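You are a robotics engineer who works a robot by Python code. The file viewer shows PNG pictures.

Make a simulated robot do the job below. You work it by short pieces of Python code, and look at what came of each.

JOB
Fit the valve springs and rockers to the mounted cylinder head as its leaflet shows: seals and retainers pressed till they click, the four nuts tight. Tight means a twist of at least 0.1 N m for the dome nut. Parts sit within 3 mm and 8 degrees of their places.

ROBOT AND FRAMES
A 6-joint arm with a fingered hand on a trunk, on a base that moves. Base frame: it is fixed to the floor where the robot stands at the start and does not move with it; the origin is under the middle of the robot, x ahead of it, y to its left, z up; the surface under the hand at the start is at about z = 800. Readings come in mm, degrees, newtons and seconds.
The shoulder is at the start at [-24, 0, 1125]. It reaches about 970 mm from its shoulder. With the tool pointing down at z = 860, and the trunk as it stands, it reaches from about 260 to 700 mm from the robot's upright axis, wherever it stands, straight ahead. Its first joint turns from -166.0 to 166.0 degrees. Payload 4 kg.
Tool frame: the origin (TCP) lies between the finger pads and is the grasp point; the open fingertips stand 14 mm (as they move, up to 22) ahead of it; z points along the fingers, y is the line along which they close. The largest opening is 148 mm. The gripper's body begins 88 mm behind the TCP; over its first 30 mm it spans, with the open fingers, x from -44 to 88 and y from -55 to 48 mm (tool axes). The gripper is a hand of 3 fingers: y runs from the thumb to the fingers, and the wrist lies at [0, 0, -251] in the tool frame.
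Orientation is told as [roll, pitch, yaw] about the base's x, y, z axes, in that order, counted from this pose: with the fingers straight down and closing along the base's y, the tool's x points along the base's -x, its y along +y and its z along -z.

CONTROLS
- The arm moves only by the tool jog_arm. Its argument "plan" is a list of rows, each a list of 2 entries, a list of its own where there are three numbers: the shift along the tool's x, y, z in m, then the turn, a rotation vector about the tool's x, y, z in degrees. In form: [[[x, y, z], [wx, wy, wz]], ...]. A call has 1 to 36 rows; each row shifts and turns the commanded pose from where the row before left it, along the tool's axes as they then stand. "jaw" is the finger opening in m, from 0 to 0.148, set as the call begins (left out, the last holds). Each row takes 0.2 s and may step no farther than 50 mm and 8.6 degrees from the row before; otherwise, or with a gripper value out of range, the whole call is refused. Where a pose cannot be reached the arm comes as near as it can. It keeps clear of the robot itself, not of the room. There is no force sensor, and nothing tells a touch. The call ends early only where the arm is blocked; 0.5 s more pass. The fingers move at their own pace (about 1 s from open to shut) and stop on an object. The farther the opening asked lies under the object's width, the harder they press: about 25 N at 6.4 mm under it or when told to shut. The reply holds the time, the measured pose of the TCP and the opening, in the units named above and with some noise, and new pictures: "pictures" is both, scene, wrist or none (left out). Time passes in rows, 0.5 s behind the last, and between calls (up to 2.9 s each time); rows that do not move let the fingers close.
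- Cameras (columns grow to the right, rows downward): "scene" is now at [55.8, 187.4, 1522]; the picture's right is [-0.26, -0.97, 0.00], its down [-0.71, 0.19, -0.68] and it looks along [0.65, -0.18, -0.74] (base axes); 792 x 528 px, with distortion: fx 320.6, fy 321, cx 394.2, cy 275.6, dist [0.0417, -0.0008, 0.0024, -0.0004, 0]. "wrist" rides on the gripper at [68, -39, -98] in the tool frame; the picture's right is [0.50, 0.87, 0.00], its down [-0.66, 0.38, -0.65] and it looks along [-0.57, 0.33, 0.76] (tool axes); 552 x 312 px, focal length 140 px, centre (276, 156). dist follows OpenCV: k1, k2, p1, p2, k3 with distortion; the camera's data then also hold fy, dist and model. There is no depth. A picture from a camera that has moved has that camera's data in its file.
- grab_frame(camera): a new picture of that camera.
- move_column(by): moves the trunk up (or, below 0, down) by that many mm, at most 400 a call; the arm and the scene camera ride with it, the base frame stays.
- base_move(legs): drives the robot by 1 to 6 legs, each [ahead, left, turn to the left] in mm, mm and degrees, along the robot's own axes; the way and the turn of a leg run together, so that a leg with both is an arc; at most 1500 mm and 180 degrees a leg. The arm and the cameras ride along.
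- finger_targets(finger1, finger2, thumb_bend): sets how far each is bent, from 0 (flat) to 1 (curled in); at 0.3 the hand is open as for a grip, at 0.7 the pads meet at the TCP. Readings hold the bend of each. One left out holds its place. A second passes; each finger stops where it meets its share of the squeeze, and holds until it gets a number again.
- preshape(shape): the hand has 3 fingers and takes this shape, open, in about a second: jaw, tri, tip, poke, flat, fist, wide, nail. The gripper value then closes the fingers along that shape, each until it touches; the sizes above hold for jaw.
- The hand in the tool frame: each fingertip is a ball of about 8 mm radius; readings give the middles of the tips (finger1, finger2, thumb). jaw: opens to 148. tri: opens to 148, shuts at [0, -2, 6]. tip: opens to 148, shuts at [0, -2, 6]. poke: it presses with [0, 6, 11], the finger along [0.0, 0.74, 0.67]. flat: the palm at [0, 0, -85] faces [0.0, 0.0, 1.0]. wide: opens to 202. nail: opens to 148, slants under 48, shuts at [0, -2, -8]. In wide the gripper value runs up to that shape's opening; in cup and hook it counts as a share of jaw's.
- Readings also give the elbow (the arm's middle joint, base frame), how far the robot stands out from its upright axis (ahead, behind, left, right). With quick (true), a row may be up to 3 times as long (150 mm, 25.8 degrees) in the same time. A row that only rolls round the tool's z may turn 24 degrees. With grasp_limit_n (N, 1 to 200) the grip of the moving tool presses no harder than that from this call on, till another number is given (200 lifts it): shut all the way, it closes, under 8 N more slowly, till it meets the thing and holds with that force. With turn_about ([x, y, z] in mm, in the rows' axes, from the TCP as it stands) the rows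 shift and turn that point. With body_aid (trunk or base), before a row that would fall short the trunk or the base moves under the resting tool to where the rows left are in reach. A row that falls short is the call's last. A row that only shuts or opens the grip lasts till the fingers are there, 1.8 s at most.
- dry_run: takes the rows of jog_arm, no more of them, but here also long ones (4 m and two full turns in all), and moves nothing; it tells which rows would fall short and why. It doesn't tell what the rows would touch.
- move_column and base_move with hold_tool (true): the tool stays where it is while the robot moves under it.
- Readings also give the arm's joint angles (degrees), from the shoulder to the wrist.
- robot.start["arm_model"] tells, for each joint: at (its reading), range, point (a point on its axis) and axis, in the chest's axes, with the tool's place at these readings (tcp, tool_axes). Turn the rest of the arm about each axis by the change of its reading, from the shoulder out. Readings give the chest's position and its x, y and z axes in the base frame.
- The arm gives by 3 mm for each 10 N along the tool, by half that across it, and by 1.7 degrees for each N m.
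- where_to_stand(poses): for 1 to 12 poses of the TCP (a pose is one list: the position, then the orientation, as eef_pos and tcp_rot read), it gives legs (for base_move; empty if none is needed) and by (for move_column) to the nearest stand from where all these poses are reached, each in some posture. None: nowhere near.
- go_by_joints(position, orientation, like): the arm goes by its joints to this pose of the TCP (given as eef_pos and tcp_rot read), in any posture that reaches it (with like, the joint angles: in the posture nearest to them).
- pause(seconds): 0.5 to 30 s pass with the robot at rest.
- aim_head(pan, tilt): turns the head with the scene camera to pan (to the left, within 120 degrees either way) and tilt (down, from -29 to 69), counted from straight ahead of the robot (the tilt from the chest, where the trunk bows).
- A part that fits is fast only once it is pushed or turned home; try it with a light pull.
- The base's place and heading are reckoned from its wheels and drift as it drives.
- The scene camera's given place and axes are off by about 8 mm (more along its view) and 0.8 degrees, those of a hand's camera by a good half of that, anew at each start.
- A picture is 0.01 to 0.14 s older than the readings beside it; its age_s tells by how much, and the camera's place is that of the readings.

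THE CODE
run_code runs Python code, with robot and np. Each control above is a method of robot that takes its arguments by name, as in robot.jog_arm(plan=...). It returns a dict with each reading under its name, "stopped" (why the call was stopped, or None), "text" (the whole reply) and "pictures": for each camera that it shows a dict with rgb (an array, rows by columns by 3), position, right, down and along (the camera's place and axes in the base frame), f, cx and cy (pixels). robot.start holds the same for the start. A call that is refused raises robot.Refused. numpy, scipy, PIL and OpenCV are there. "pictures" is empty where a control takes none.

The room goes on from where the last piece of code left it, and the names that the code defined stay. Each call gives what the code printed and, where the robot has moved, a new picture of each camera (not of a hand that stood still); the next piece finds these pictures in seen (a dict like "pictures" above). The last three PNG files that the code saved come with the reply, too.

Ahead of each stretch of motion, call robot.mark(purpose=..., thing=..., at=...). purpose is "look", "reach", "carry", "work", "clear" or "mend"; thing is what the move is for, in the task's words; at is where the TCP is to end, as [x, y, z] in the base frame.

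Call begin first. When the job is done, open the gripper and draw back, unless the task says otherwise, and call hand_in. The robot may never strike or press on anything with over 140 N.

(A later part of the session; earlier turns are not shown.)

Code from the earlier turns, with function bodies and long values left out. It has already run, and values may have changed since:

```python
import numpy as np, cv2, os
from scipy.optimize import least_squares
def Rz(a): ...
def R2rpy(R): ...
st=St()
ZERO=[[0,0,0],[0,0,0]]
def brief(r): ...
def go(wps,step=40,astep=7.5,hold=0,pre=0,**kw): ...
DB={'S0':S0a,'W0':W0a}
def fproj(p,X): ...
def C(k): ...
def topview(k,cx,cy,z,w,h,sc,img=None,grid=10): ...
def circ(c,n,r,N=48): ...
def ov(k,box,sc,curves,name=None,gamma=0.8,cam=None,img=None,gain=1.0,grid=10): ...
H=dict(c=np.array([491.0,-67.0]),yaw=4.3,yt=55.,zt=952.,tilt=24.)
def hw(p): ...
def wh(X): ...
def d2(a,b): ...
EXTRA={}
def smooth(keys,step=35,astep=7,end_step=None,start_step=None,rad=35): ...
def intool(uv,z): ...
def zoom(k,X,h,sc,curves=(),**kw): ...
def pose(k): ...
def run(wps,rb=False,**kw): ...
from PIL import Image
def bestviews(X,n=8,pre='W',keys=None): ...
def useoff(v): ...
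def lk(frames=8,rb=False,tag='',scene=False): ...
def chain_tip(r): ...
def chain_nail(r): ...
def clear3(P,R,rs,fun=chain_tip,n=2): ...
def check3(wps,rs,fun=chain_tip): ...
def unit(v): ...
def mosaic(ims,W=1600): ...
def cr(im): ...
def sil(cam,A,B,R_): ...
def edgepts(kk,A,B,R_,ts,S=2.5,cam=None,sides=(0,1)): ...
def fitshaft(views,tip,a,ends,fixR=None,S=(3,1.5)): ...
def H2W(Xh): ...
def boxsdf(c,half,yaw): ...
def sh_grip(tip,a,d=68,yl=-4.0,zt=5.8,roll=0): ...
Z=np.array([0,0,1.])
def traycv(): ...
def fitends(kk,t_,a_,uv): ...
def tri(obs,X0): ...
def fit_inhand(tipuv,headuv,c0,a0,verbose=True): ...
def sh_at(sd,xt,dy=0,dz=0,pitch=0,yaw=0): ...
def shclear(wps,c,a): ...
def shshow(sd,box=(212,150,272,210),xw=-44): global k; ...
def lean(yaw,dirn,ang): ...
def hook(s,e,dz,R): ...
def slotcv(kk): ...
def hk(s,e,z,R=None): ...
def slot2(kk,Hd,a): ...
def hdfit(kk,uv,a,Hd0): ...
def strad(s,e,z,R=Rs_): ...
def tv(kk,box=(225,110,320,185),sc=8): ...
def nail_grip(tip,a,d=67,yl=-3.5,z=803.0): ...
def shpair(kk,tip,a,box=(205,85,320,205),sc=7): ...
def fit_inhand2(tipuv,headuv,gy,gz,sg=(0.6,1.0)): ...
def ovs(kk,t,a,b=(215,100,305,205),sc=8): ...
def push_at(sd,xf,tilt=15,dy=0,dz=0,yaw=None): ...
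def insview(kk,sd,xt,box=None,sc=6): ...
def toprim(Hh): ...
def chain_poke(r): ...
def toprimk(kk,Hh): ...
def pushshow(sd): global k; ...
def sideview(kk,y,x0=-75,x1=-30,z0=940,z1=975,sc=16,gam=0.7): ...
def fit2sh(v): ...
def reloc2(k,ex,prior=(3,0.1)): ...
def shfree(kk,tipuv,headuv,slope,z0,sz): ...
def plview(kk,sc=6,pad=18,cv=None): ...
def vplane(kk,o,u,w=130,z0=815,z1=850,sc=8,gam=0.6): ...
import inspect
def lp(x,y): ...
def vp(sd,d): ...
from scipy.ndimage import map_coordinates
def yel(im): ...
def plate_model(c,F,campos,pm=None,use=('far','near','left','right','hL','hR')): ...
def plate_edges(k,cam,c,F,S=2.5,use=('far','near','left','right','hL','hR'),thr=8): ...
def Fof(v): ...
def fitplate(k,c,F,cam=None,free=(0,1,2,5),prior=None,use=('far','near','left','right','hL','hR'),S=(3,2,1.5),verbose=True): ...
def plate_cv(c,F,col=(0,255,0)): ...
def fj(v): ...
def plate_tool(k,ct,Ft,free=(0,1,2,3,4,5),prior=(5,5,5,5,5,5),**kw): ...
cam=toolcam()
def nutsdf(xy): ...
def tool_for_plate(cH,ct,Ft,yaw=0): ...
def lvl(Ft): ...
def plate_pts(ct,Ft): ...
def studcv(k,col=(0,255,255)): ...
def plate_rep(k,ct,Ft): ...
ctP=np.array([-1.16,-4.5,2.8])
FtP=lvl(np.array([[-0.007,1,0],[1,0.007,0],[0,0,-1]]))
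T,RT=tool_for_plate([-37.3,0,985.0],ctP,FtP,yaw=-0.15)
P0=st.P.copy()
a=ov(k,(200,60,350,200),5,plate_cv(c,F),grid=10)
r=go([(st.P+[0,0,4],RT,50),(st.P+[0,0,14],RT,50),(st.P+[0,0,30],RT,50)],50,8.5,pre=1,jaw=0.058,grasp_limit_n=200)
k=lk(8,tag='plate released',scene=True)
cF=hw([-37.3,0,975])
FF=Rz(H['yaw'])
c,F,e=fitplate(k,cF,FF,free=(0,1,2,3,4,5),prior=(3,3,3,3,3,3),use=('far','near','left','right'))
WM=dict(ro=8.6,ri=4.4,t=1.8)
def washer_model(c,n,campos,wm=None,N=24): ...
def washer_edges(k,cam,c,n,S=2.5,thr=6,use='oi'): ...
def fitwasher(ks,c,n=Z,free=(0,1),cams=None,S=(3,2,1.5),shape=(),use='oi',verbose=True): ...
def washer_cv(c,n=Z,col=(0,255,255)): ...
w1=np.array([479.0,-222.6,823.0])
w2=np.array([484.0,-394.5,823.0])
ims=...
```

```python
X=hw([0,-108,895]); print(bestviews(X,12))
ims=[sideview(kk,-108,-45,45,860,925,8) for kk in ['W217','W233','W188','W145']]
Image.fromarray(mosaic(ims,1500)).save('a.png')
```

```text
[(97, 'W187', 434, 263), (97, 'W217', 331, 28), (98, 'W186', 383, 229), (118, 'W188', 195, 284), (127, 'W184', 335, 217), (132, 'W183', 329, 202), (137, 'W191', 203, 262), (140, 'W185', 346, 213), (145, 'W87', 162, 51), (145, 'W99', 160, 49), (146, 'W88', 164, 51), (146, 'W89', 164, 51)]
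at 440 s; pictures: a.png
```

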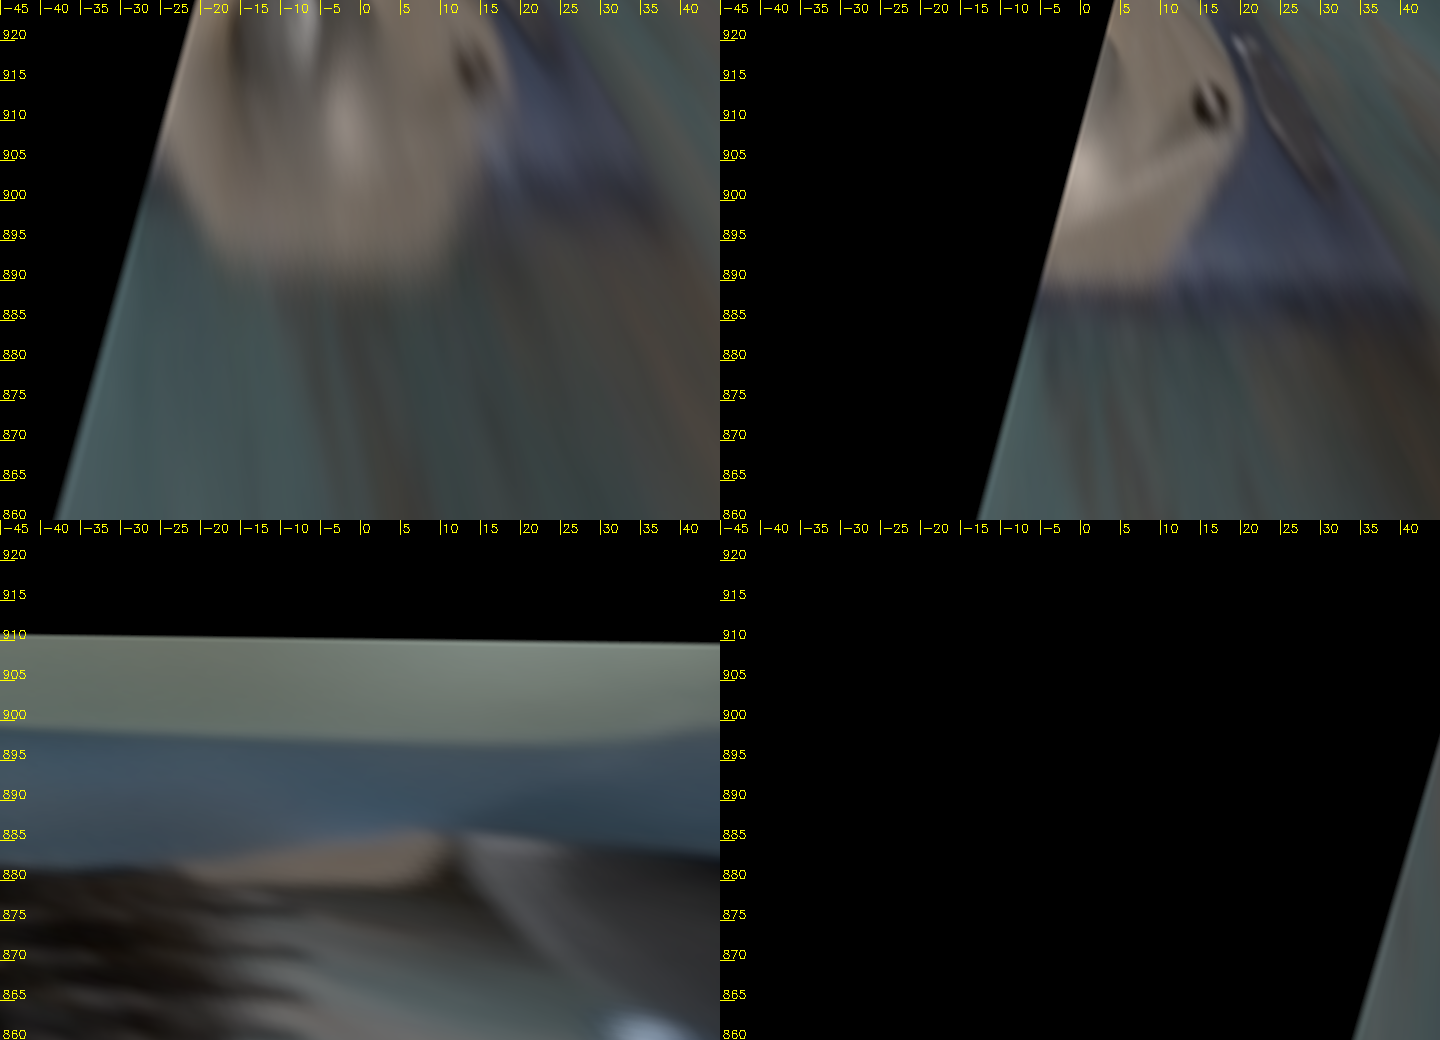

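```python
ims=[ov('W217',(295,0,385,60),8,[]),ov('W218',(320,0,460,55),5,[]),ov('W219',(390,0,552,55),4.5,[]),ov('W227',(340,0,490,50),5,[]),ov('W187',(380,200,520,312),5,[]),ov('W183',(270,150,400,260),5,[])]
Image.fromarray(mosaic(ims,1500)).save('a.png')
```

```text
at 440 s; pictures: a.png
```

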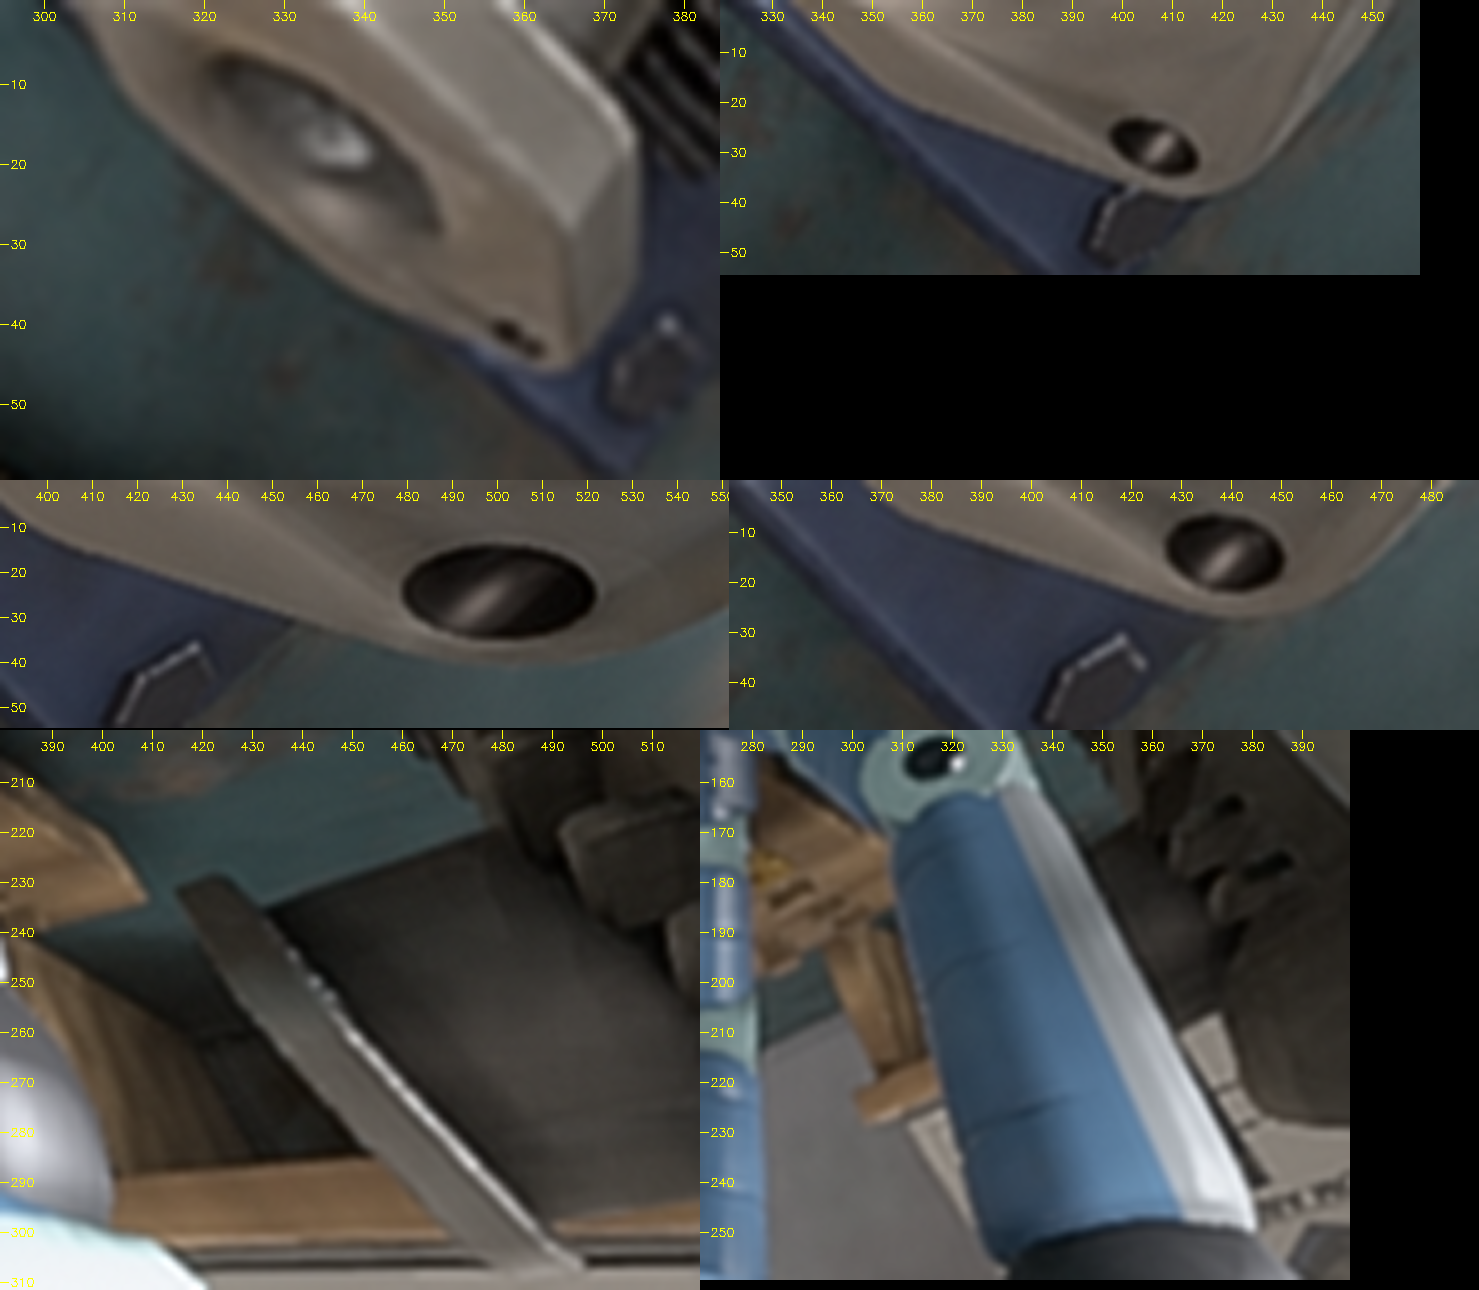

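```python
Xb=tri({'W217':(359.3,42),'W218':(406,29),'W219':(500,24),'W227':(438.5,14)},hw([24,-104,895])); print(wh(Xb[None]))
yb=wh(Xb[None])[0,1]
ims=[sideview(kk,yb,-45,45,860,925,8) for kk in ['W217','W233','W218','W188']]
Image.fromarray(mosaic(ims,1500)).save('a.png')
```

```text
[ 522.9 -170.4  897.7] [ 0.7 -0.5 -0.3 -1.8  0.4  0.8 -0.6  0.6]
[[  22.42 -103.99  897.7 ]]
at 440 s; pictures: a.png
```

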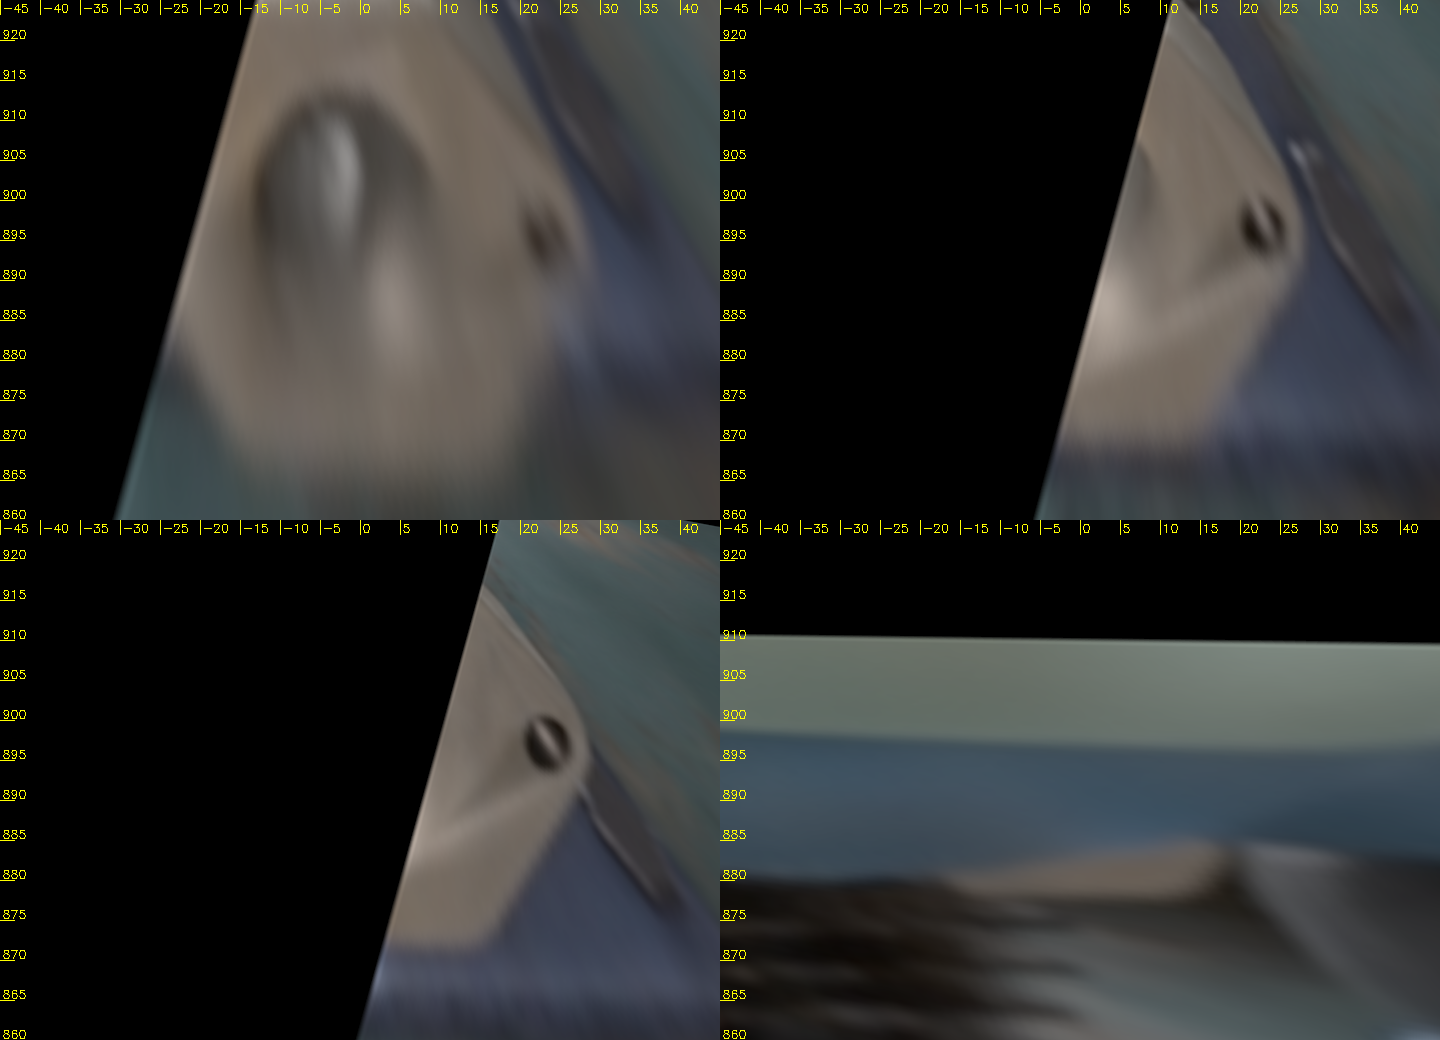

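```python
ims=[]
for n in (217,238,224):
    P,R=pose('W%d'%n); cv=[(circ(P+R@[0,0,z],R[:,2],46),col) for z,col in((-88,(255,0,0)),(-105,(0,255,0)),(-125,(0,255,255)))]+[(P+R@np.array(t),(255,0,255)) for t in DB['W%d'%n]['state']['fingertips']]
    ims.append(zoom('S%d'%n,P+R@[0,0,-80],45,8,cv))
Image.fromarray(mosaic(ims,1500)).save('a.png')
```

```text
Traceback (most recent call last):
  File "code397", line 4, in <module>
    ims.append(zoom('S%d'%n,P+R@[0,0,-80],45,8,cv))
               ~~~~^^^^^^^^^^^^^^^^^^^^^^^^^^^^^^^
  File "code42", line 17, in zoom
    u,v=fproj(kw.get('cam') or C(k),X)[0]; u=int(np.clip(u,h,DB[k]['f32'].shape[1]-h)); v=int(np.clip(v,h,DB[k]['f32'].shape[0]-h))
                               ~^^^
  File "code17", line 3, in C
    def C(k): return fix(DB[k],k[0],None,VD.get(k))
                         ~~^^^
KeyError: 'S224'
at 440 s; pictures: none, as the robot has not moved
```

```python
Image.fromarray(mosaic(ims,1500)).save('a.png')
```

```text
at 440 s; pictures: a.png
```

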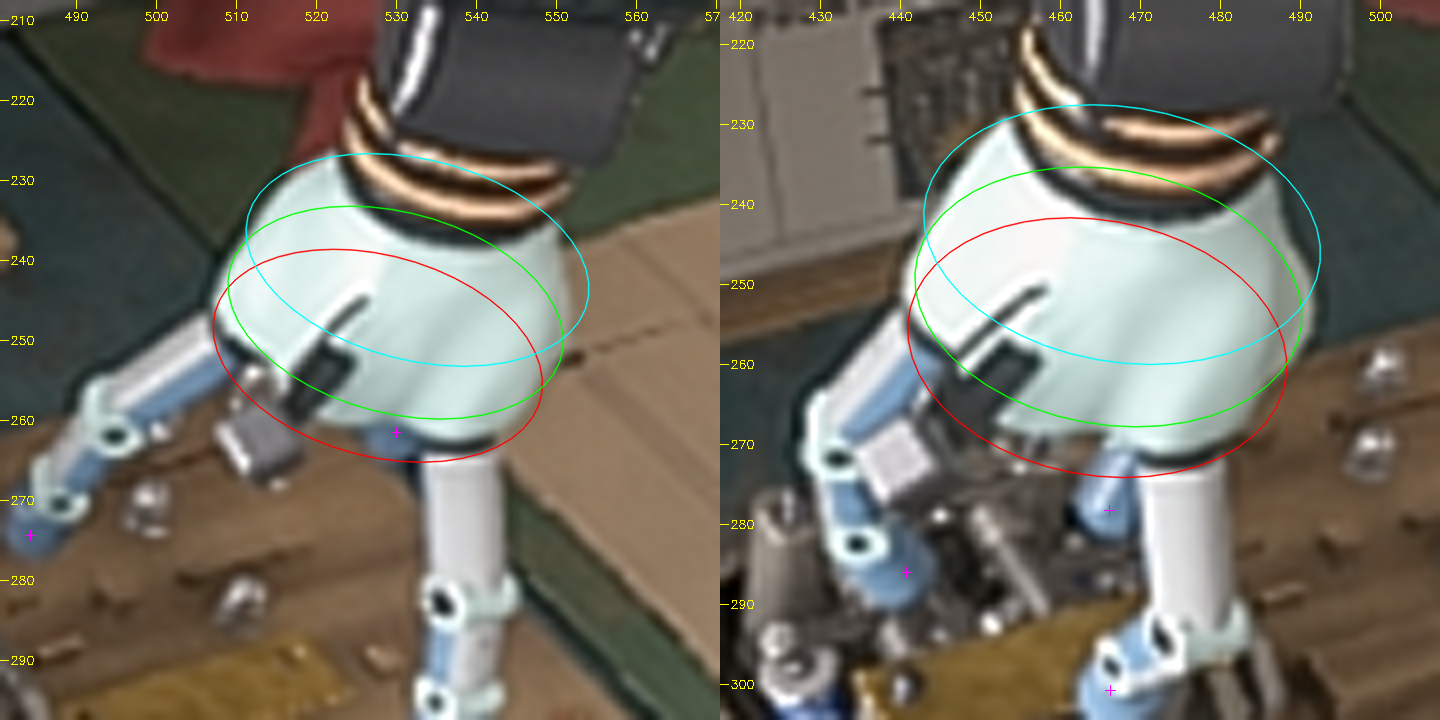

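```python
def cylsdf(items):
    def f(Ph):
        Pw=H2W(Ph); return np.min([d2(np.hypot(Pw[:,0]-x,Pw[:,1]-y)-r_,Pw[:,2]-zt) for x,y,r_,zt in items],0)
    return f
EXTRA['rtray']=cylsdf([(471,-244,3.5,826.5),(482.5,-378,3.5,826.5),(475,-288,3.5,826.5),(476,-328,3.5,826.5)])
EXTRA['pblock']=boxsdf(np.array([520,-266,829.5]),np.array([15,40,8.5]),4.8)
Rw=lean(8,-85,3)
print(clear3(st.Pt,st.R,(82,82,82),chain_tip,2))
print(clear3(np.r_[w1[:2],821.5],Rw,(20,20,20),chain_nail,5))
useoff([1.8,-2.2,3.0])
A=np.r_[w1[:2]+[0,-1],842]
keys=[(np.array([462,-160,1010.]),None),(np.array([476,-250,965.]),None),(A+[0,-12,50],Rw),(A,Rw)]
wps=smooth(keys,35,8,end_step=8,start_step=14,rad=50)
for w in wps: print(w[0],R2rpy(w[1])[2].round(0),clear3(w[0],w[1],(20,20,20),chain_nail,1),clear3(w[0],w[1],(82,82,82),chain_tip,1))
```

```text
[(23.5, 'rkR', 'f1l2'), (24.0, 'rkL', 'f0l2')]
[(-0.7, 'traybox', 'f2l2'), (-0.3, 'rtray', 'f2l2'), (4.1, 'flange', 'f1l0'), (9.9, 'pblock', 'f2l1'), (31.1, 'rim', 'f1l0')]
[ 458.72  -88.24 1009.6 ] -79.0 [(30.7, 'stud', 'f1l2')] [(24.3, 'rkL', 'f0l2')]
[ 459.74 -110.65 1009.72] -71.0 [(31.2, 'stud', 'f2l2')] [(22.9, 'stud', 'f0l2')]
[ 460.95 -132.84 1008.98] -63.0 [(28.3, 'stud', 'f0l2')] [(21.0, 'plateH', 'f0l2')]
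[ 462.64 -154.42 1005.84] -55.0 [(29.9, 'stud', 'f0l2')] [(18.1, 'plateH', 'f0l2')]
[ 464.85 -175.38 1000.18] -47.0 [(33.1, 'stud', 'f0l1')] [(12.7, 'plateH', 'f0l2')]
[ 467.58 -195.69  992.01] -39.0 [(39.2, 'plateH', 'f0l1')] [(4.8, 'plateH', 'f0l2')]
[ 470.65 -215.6   982.2 ] -32.0 [(51.4, 'plateH', 'f0l1')] [(11.0, 'plateH', 'f0l2')]
[ 473.45 -232.21  970.64] -24.0 [(56.8, 'cboss', 'f0l1')] [(31.9, 'cboss', 'f0l2')]
[ 475.59 -241.64  955.5 ] -16.0 [(57.2, 'cboss', 'f0l1')] [(32.1, 'cboss', 'f0l2')]
[ 477.09 -243.9   936.8 ] -8.0 [(54.4, 'flange', 'f0l2')] [(41.7, 'flange', 'f1l2')]
[ 478.05 -240.15  915.11] -0.0 [(40.6, 'flange', 'f1l1')] [(23.4, 'flange', 'f1l2')]
[ 478.72 -235.58  893.16] 8.0 [(24.6, 'flange', 'f1l1')] [(8.9, 'flange', 'f1l2')]
[ 479.   -229.75  867.61] 8.0 [(11.5, 'flange', 'f1l0')] [(3.5, 'flange', 'f1l1')]
[ 479.   -225.93  851.73] 8.0 [(7.4, 'flange', 'f1l0')] [(0.5, 'flange', 'f1l1')]
[ 479.  -223.6  842. ] 8.0 [(5.1, 'flange', 'f1l0')] [(-1.4, 'flange', 'f1l1')]
at 440 s; pictures: none, as the robot has not moved
```

```python
Rw=lean(12,-85,3)
print(clear3(np.r_[w1[:2],821.5],Rw,(19.5,)*3,chain_nail,4))
A=np.r_[w1[:2]+[0,-1.5],840]
keys=[(np.array([462,-170,1012.]),None),(np.array([476,-255,975.]),None),(A+[0,-14,50],Rw),(A,Rw)]
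wps=smooth(keys,35,8,end_step=8,start_step=14,rad=50)
check3(wps[:9],(70,70,70),chain_tip); check3(wps,(20,20,20),chain_nail)
robot.mark(purpose='reach',thing='copper washer 1',at=[479,-222.6,821.5])
r=robot.preshape(shape='nail'); st.last=r
run(wps,jaw=0.023,grasp_limit_n=200)
k=lk(8,tag='over w1',scene=True)
c,n=fitwasher([k],w1); P,R=pose(k); print('washer - TCP',c-P)
Image.fromarray(mosaic([ov(k,(200,80,360,220),6,washer_cv(c),grid=10),zoom('S'+k[1:],P+[0,0,60],45,7,[])])).save('a.png')
```

```text
[(-0.6, 'traybox', 'f2l2'), (1.0, 'flange', 'f1l0'), (1.0, 'rtray', 'f2l2'), (7.1, 'pblock', 'f2l1')]
rows 9 min clear (12.9, 'plateH', 'f0l2') at row 5
rows 16 min clear (2.3, 'flange', 'f1l0') at row 15
t 445.0 pos [481.5, -228.0, 839.0] rot [3.0, -0.4, 11.8] w 21.5 stop None | err [ 2.5 -3.9 -1. ] aerr [ 0.03 -0.03 -0.19] | q [25.3, 43.7, 0.0, 90.4, 8.9, 40.9, -133.9]
  tips [[15.2, 8.6, -7.2], [-15.3, 8.6, -8.3], [-0.4, -19.4, -7.6]] [0.7, 0.7, 0.57]
  loc W239 [-0.4   0.42 -1.02 -0.01 -0.   -0.03] n {'table': 12} med 0.48 sd [0.26 0.32 0.49]
  true [ 481.05 -226.81  840.32] true-cmd [ 2.05 -2.71  0.32] [-0.01  0.02 -0.09]
  raw offset [ 3.85 -4.91  3.32] over w1
['W239'] [ 478.76 -223.17  823.  ] n [0. 0. 1.] {} N 44 mad 0.51
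washer - TCP [ -2.3    3.64 -17.32]
at 445 s; pictures: scene, wrist, a.png
```

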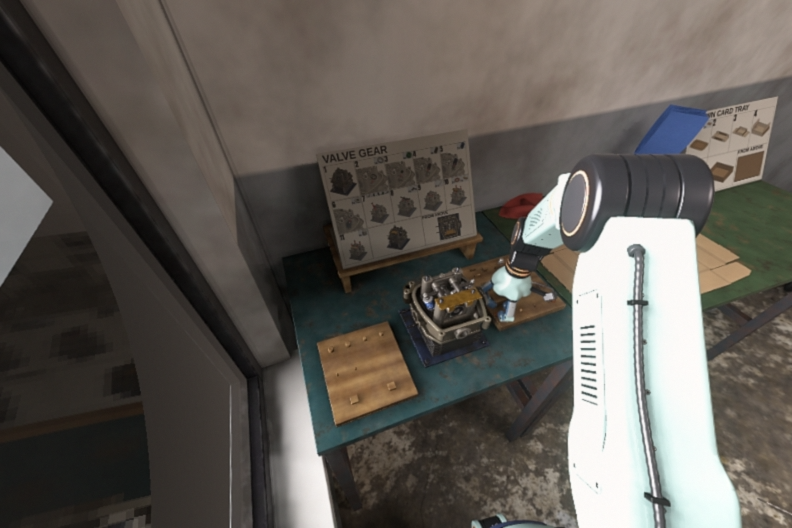

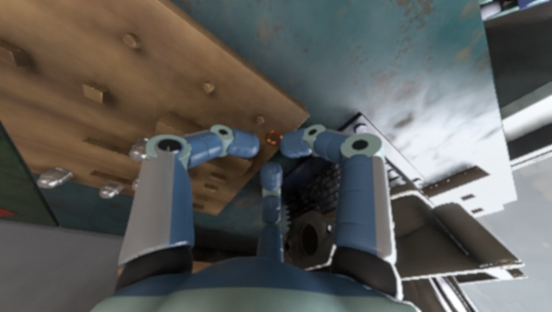

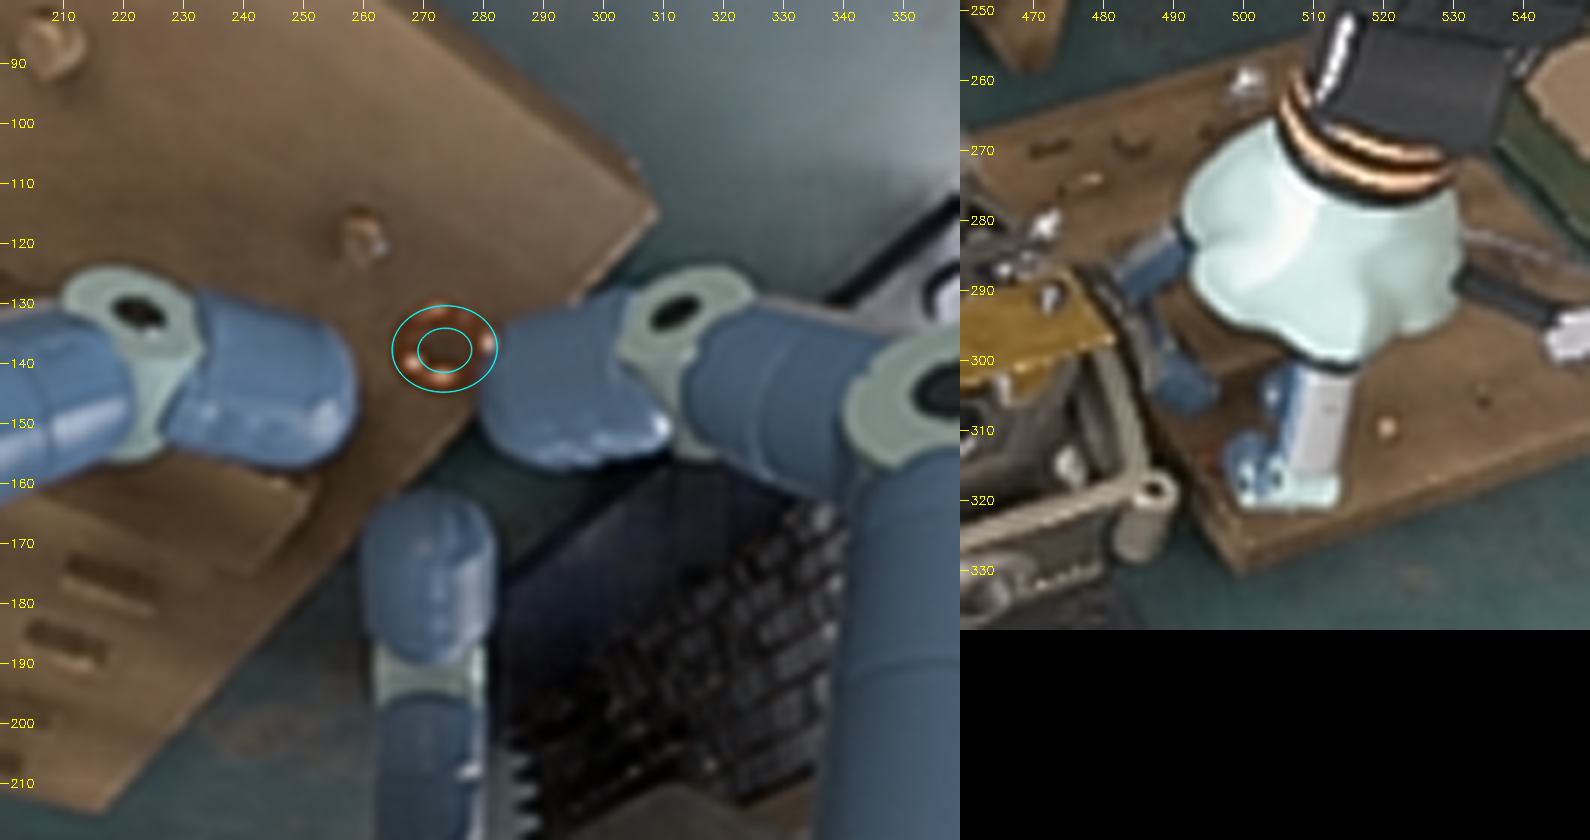

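```python
useoff([3.5,-4.6,3.3])
w1=np.array([478.8,-223.0,823.0])
run([(np.r_[w1[:2],832],Rw,50),(np.r_[w1[:2],825.5],Rw,50),(np.r_[w1[:2],822.5],Rw,50),(np.r_[w1[:2],821.0],Rw,50)])
k=lk(8,tag='at w1')
c,n=fitwasher([k],w1); P,R=pose(k); print('washer - TCP',c-P,R.T@(c-P))
Image.fromarray(ov(k,(220,105,330,195),11,washer_cv(c),grid=10,gamma=0.6)).save('a.png')
```

```text
t 446.0 pos [478.0, -222.5, 819.2] rot [3.0, -0.4, 11.8] w 21.8 stop None | err [-0.8  0.5 -1.8] aerr [ 0.03 -0.03 -0.19] | q [24.9, 45.3, 0.0, 91.0, 9.3, 38.6, -134.0]
  tips [[15.2, 8.6, -7.2], [-15.3, 8.6, -8.3], [-0.4, -19.4, -7.6]] [0.7, 0.7, 0.57]
  loc W240 [ 0.4   1.45  0.48  0.02 -0.    0.01] n {'table': 3} med 0.1 sd [0.22 0.26 0.49]
  true [ 478.01 -221.65  821.25] true-cmd [-0.79  1.35  0.25] [-0.02  0.08 -0.14]
  raw offset [ 2.71 -3.25  3.55] at w1
['W240'] [ 478.56 -223.07  823.  ] n [0. 0. 1.] {} N 45 mad 0.29
washer - TCP [ 0.55 -1.42  1.75] [-0.26 -1.41 -1.82]
at 446 s; pictures: scene, wrist, a.png
```

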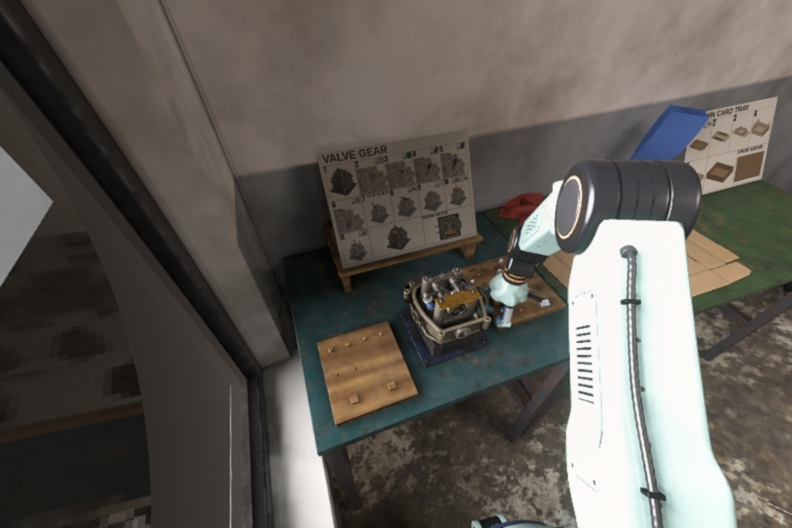

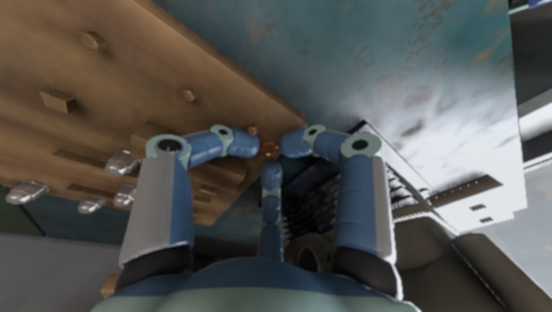

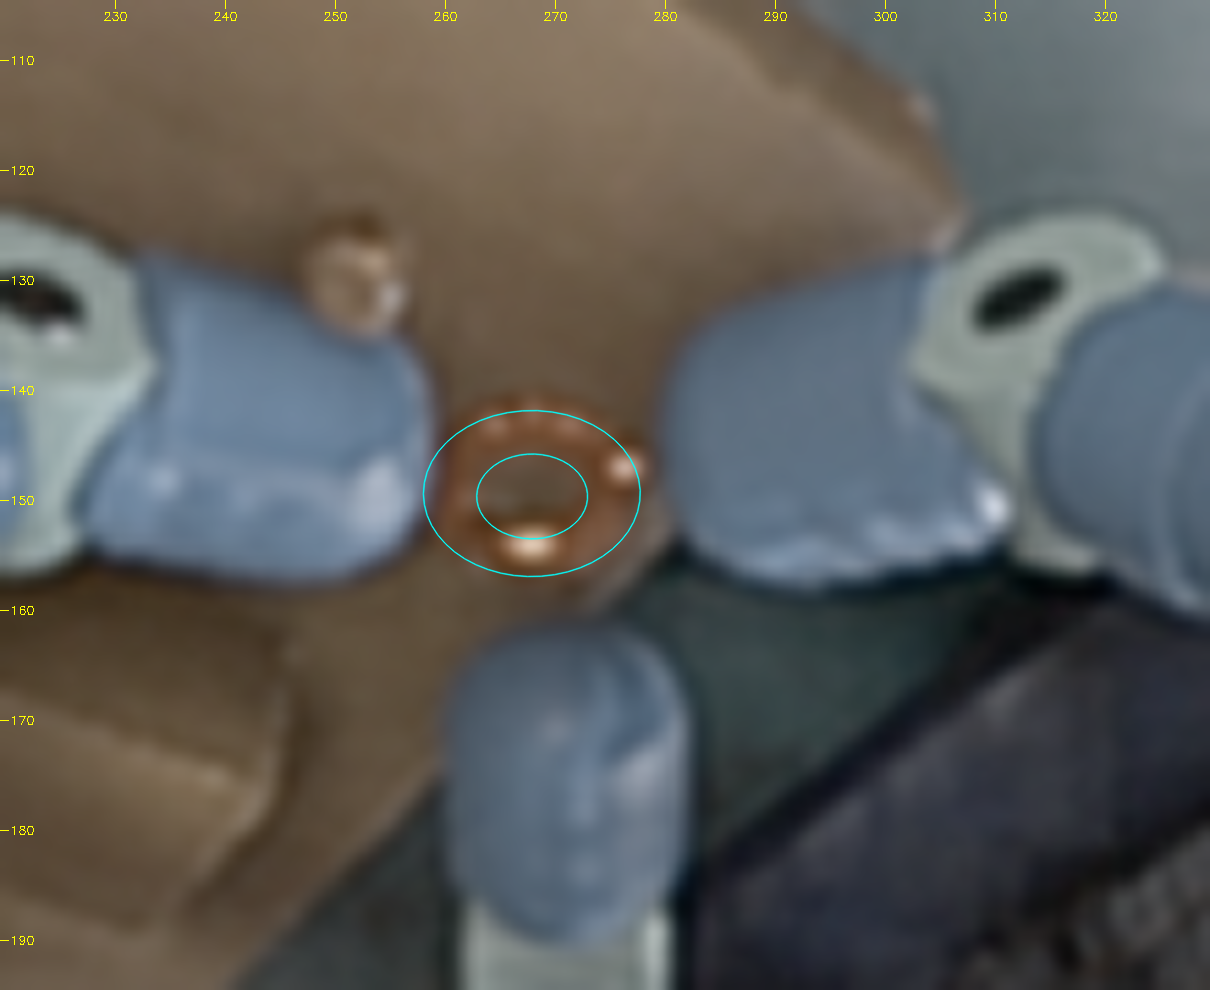

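```python
for kk in DB:
    if kk[0]=='W' and DB[kk].get('state',{}).get('shape')=='nail':
        P_,R_=pose(kk)
        if P_[2]<826: s=DB[kk]['state']; print(kk,s['time_s'],P_.round(1),'cmd',DB[kk]['cmd'][0].round(1),'eef',s['eef_pos'][2],s['grip_width'],np.array(s['fingertips'])[:,2])
```

```text
W9 15.6 [478.5 205.2 822.9] cmd [479.4 205.8 822.4] eef 821.5 38.3 [-7.5 -7.9 -8.2]
W10 17.2 [477.5 205.7 823.2] cmd [478.1 206.6 823.3] eef 821.0 21.6 [-7.7 -8.4 -8. ]
W39 65.7 [492.3 166.5 821.9] cmd [492.2 166.7 821.6] eef 819.5 22.9 [-7.9 -8.  -8.1]
W40 66.9 [493.2 166.2 820.1] cmd [492.3 166.5 820.3] eef 819.4 8.6 [-9.  -8.8 -9. ]
W72 126.6 [440.6 136.6 820.5] cmd [441.3 139.1 821.3] eef 819.6 32.8 [-8.8 -8.2 -7.7]
W73 127.8 [440.1 139.4 821.8] cmd [441.6 141.5 822.2] eef 819.8 20.8 [-8.2 -9.3 -8.6]
W84 151.2 [495.4 114.6 822.2] cmd [494.4 115.8 820.8] eef 821.6 32.6 [-7.8 -8.  -8.2]
W106 197.0 [341.9 226.9 823. ] cmd [343.  227.5 821. ] eef 822.5 20.1 [-7.6 -8.5 -7.9]
W107 198.7 [343.7 227.  819.4] cmd [343.3 227.8 818.7] eef 819.7 8.7 [-7.9 -9.3 -9. ]
W134 246.2 [359.9 168.1 819.9] cmd [360.7 167.  821.7] eef 819.9 31.6 [-8.7 -7.4 -8.2]
W188 346.9 [ 404.1 -213.7  815.5] cmd [ 403.9 -212.9  817. ] eef 814.9 30.5 [-7.5 -8.3 -8.3]
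W189 347.6 [ 404.2 -213.9  800.9] cmd [ 403.7 -212.4  802.3] eef 799.6 30.5 [-7.5 -8.3 -8.3]
W190 349.3 [ 404.  -213.9  801.1] cmd [ 403.7 -212.4  802.3] eef 799.8 10.8 [-9.9 -8.4 -8.3]
W205 376.5 [ 540.2 -367.6  821.8] cmd [ 539.3 -367.4  823.4] eef 823.2 30.0 [-7.3 -8.1 -7.8]
W206 378.2 [ 542.  -368.9  824.1] cmd [ 539.3 -367.4  823.4] eef 823.4 7.9 [-8.2 -9.5 -8.5]
W240 446.0 [ 478.  -221.6  821.3] cmd [ 478.8 -223.   821. ] eef 819.2 21.8 [-7.2 -8.3 -7.6]
at 446 s; pictures: none, as the robot has not moved
```

```python
r=go([(st.P+[0.2,-0.3,-0.8],Rw,50)],50,8.5); 
r=robot.jog_arm(plan=[ZERO],jaw=0.0,grasp_limit_n=5); st.last=r; brief(r); print(r['fingertips'],r['bend'])
k=lk(6,tag='w1 pinched')
c,n=fitwasher([k],w1); P,R=pose(k); print('washer - TCP',c-P,R.T@(c-P))
Image.fromarray(ov(k,(220,105,330,195),11,washer_cv(c),grid=10,gamma=0.6)).save('a.png')
```

```text
t 446.7 pos [479.3, -223.0, 819.0] rot [3.0, -0.5, 11.9] w 21.9 stop None | err [ 0.3  0.3 -1.2] aerr [ 0.05 -0.13 -0.09] | q [24.9, 45.5, 0.0, 90.8, 9.2, 38.6, -134.0]
t 447.4 pos [479.4, -225.1, 820.6] rot [2.8, -0.5, 11.9] w 8.8 stop None | err [ 0.4 -1.8  0.4] aerr [-0.15 -0.17 -0.09] | q [25.0, 45.4, 0.0, 90.8, 9.2, 38.7, -134.0]
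[[10.8, 6.2, -7.5], [-12.2, 6.7, -6.8], [-0.3, -14.0, -7.2]] [0.72, 0.72, 0.61]
  loc W241 [-0.06  1.51  0.22  0.02  0.   -0.  ] n {'table': 3} med 0.4 sd [0.26 0.35 0.94]
  true [ 479.31 -223.58  821.26] true-cmd [ 0.31 -0.28  1.06] [-0.17 -0.24 -0.19]
  raw offset [ 3.81 -4.88  4.36] w1 pinched
['W241'] [ 479.01 -222.1   823.  ] n [0. 0. 1.] {} N 19 mad 0.48
washer - TCP [-0.3   1.48  1.74] [-0.03  1.6  -1.67]
at 447 s; pictures: scene, wrist, a.png
```

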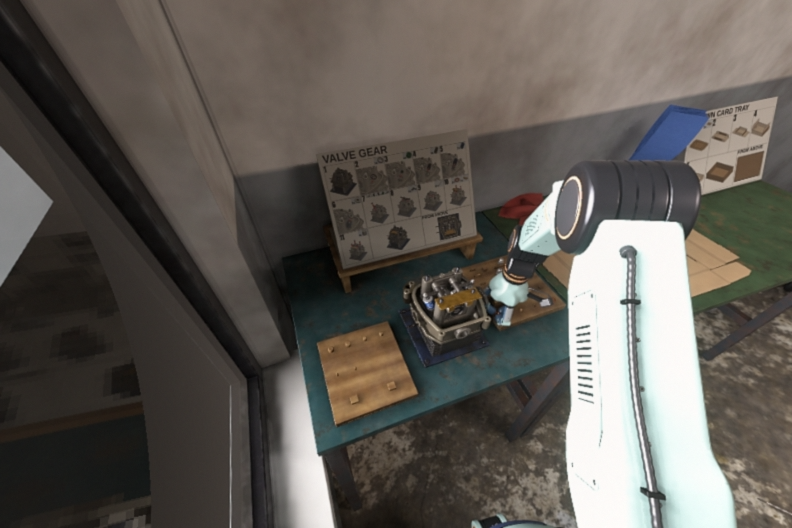

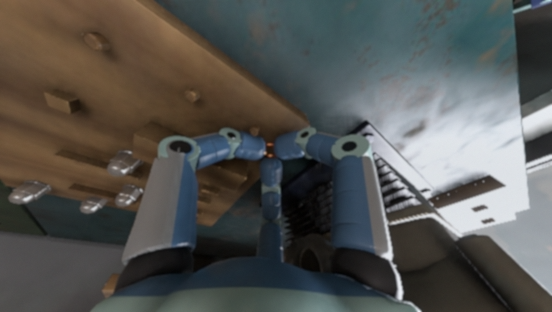

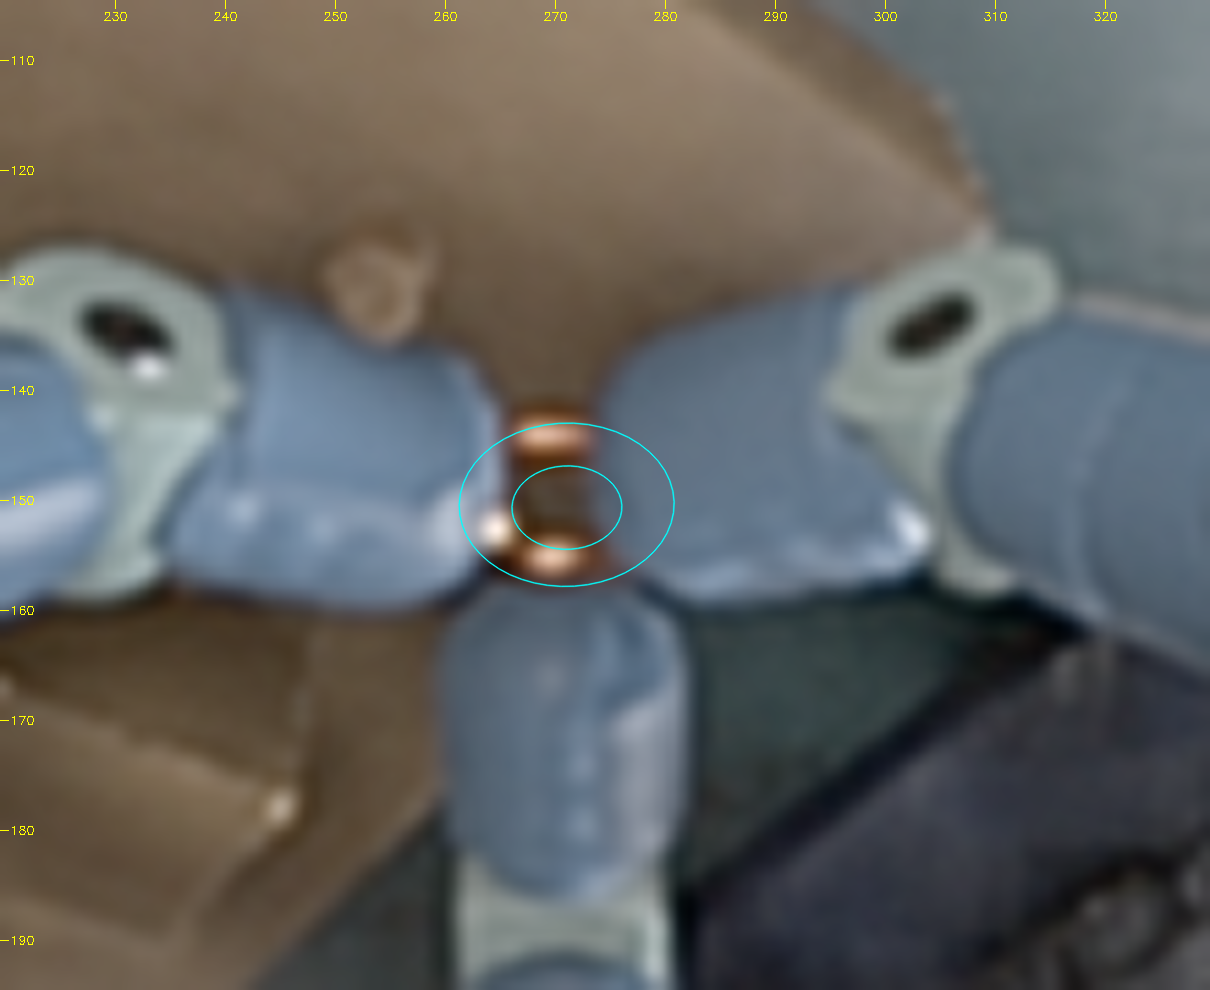

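```python
robot.mark(purpose='carry',thing='copper washer 1',at=list(hw([37.3,40.4,976])))
P0=st.P.copy()
r=run([(P0+[0,0,5],Rw,50),(P0+[0,-0.5,13],Rw,50),(P0+[0,-2,21],Rw,50)])
k=lk(6,tag='w1 lifted')
ctw,ntw=fitwasher([k],[0,0,-1.8],[0,0,-1],cams={k:cam})
Image.fromarray(mosaic([ov(k,(240,120,300,180),12,washer_cv(ctw,ntw),grid=10,gamma=0.6,cam=cam),ov(k,(240,120,300,180),12,[],grid=10,gamma=0.6,cam=cam)])).save('a.png')
```

```text
t 448.4 pos [477.8, -225.1, 840.9] rot [3.0, -0.4, 12.0] w 12.1 stop None | err [-1.2  0.2 -0.3] aerr [ 0.03 -0.03  0.01] | q [25.4, 43.2, 0.0, 91.3, 9.0, 40.5, -134.0]
  tips [[11.4, 6.0, -7.6], [-12.0, 6.0, -7.4], [0.4, -13.9, -9.2]] [0.72, 0.72, 0.6]
  loc W242 [-0.84 -0.17 -0.88 -0.01  0.01 -0.  ] n {'table': 11} med 0.43 sd [0.26 0.31 0.5 ]
  true [ 476.97 -225.22  840.43] true-cmd [-2.03  0.08 -0.77] [-0.04  0.03 -0.07]
  raw offset [ 1.47 -4.52  2.53] w1 lifted
['W242'] [-0.38  1.01 -1.8 ] n [ 0.  0. -1.] {} N 18 mad 0.4
at 448 s; pictures: scene, wrist, a.png
```

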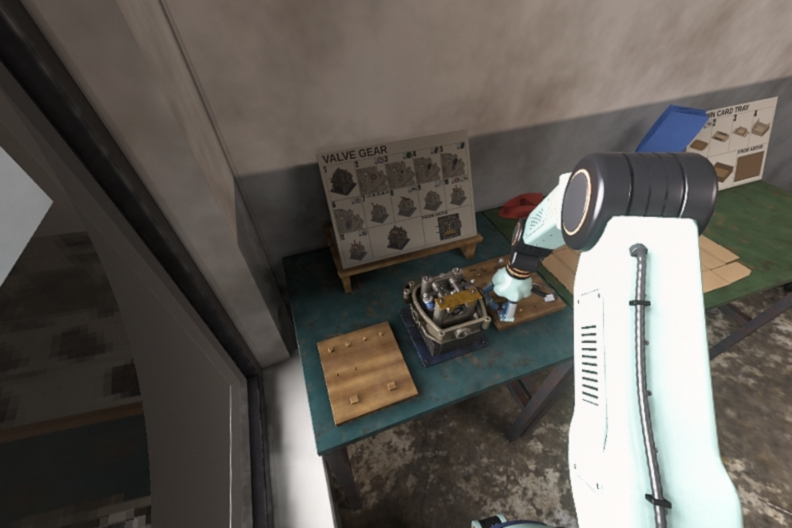

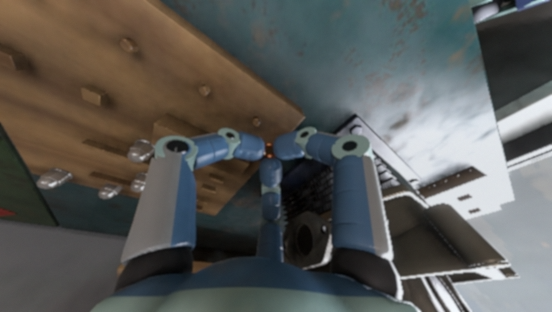

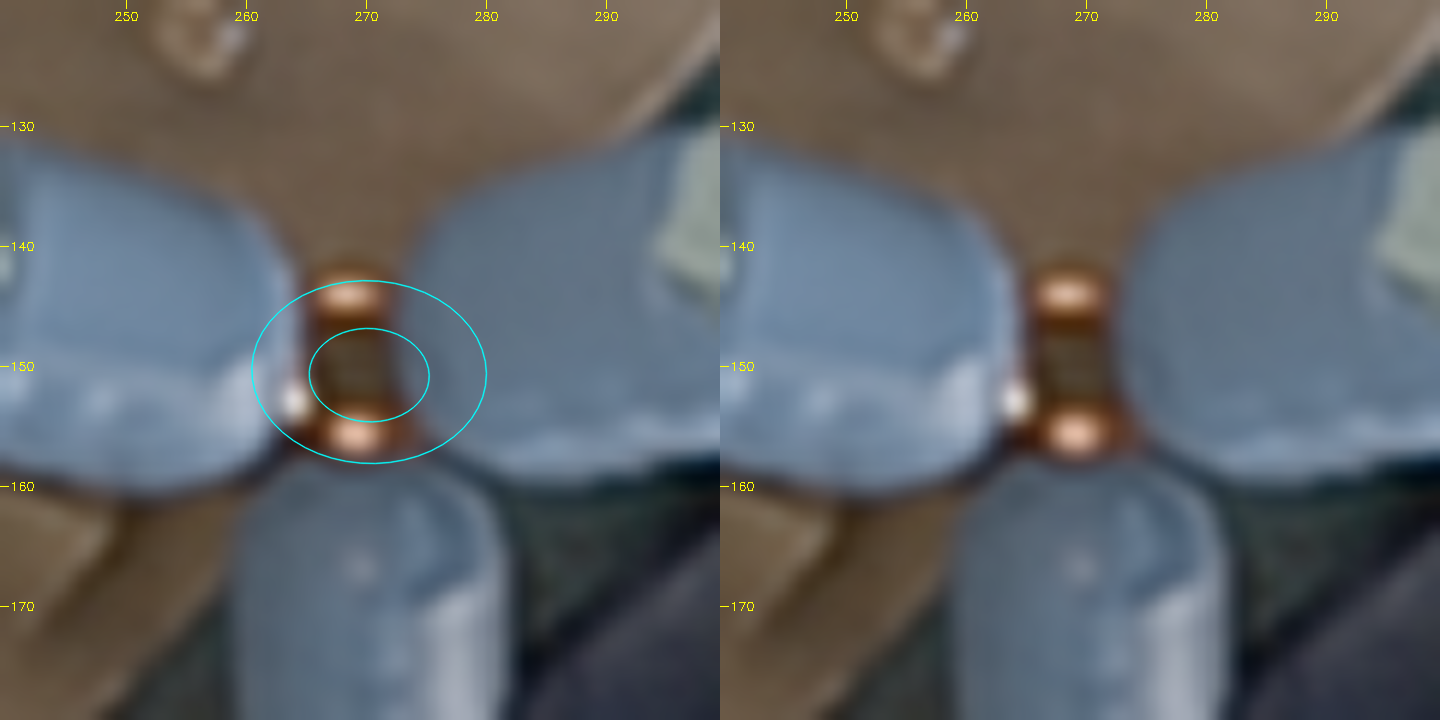

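```python
print(intool((269,151.1),-1.8),intool((269,151.1),-2.5))
cw=np.array([-0.6,-0.2,-2.0])
SFL=hw([37.3,40.4,0]); SFR=hw([37.3,-40.4,0])
useoff([2.5,-2.0,2.8])
T=SFL+[0,0,990]-Rw@cw; print(T)
keys=[(np.array([480,-245,930.]),Rw),(np.array([492,-215,1005.]),Rw),(T+[-4,-22,20],Rw),(T,Rw)]
wps=smooth(keys,32,7,end_step=5,start_step=12,rad=50)
check3(wps[1:],(13.5,)*3,chain_nail)
r=run(wps)
k=lk(8,tag='w1 over stud',scene=True); P,R=pose(k); print('washer H',wh((P+R@cw)[None]))
Image.fromarray(mosaic([ov(k,(240,115,300,175),12,washer_cv(P+R@cw,Z,(0,255,0))+studcv(k),grid=10,gamma=0.7),ov(k,(240,115,300,175),12,[],grid=10,gamma=0.7)])).save('a.png')
```

```text
[-1.17  0.17 -1.8 ] [-0.66 -0.08 -2.5 ]
[524.91 -25.11 988.01]
rows 14 min clear (9.3, 'stud', 'f2l2') at row 13
t 451.7 pos [526.4, -27.6, 986.8] rot [2.9, -0.3, 11.8] w 11.9 stop None | err [ 1.49 -2.49 -1.21] aerr [-0.09  0.05 -0.19] | q [4.4, 28.2, 0.0, 89.8, 4.3, 55.0, -108.8]
  tips [[11.4, 6.0, -7.6], [-12.0, 6.0, -7.4], [0.4, -13.9, -9.2]] [0.73, 0.72, 0.6]
  loc W243 [ 0.27  0.49  0.49 -0.01 -0.04  0.02] n {'table': 1, 'leaf': 14} med 0.16 sd [0.48 0.41 0.42]
  true [525.22 -28.34 987.51] true-cmd [ 0.31 -3.23 -0.5 ] [-0.08  0.07 -0.08]
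  raw offset [ 2.81 -5.23  2.3 ] w1 over stud
washer H [[ 37.34  37.16 989.5 ]]
at 452 s; pictures: scene, wrist, a.png
```

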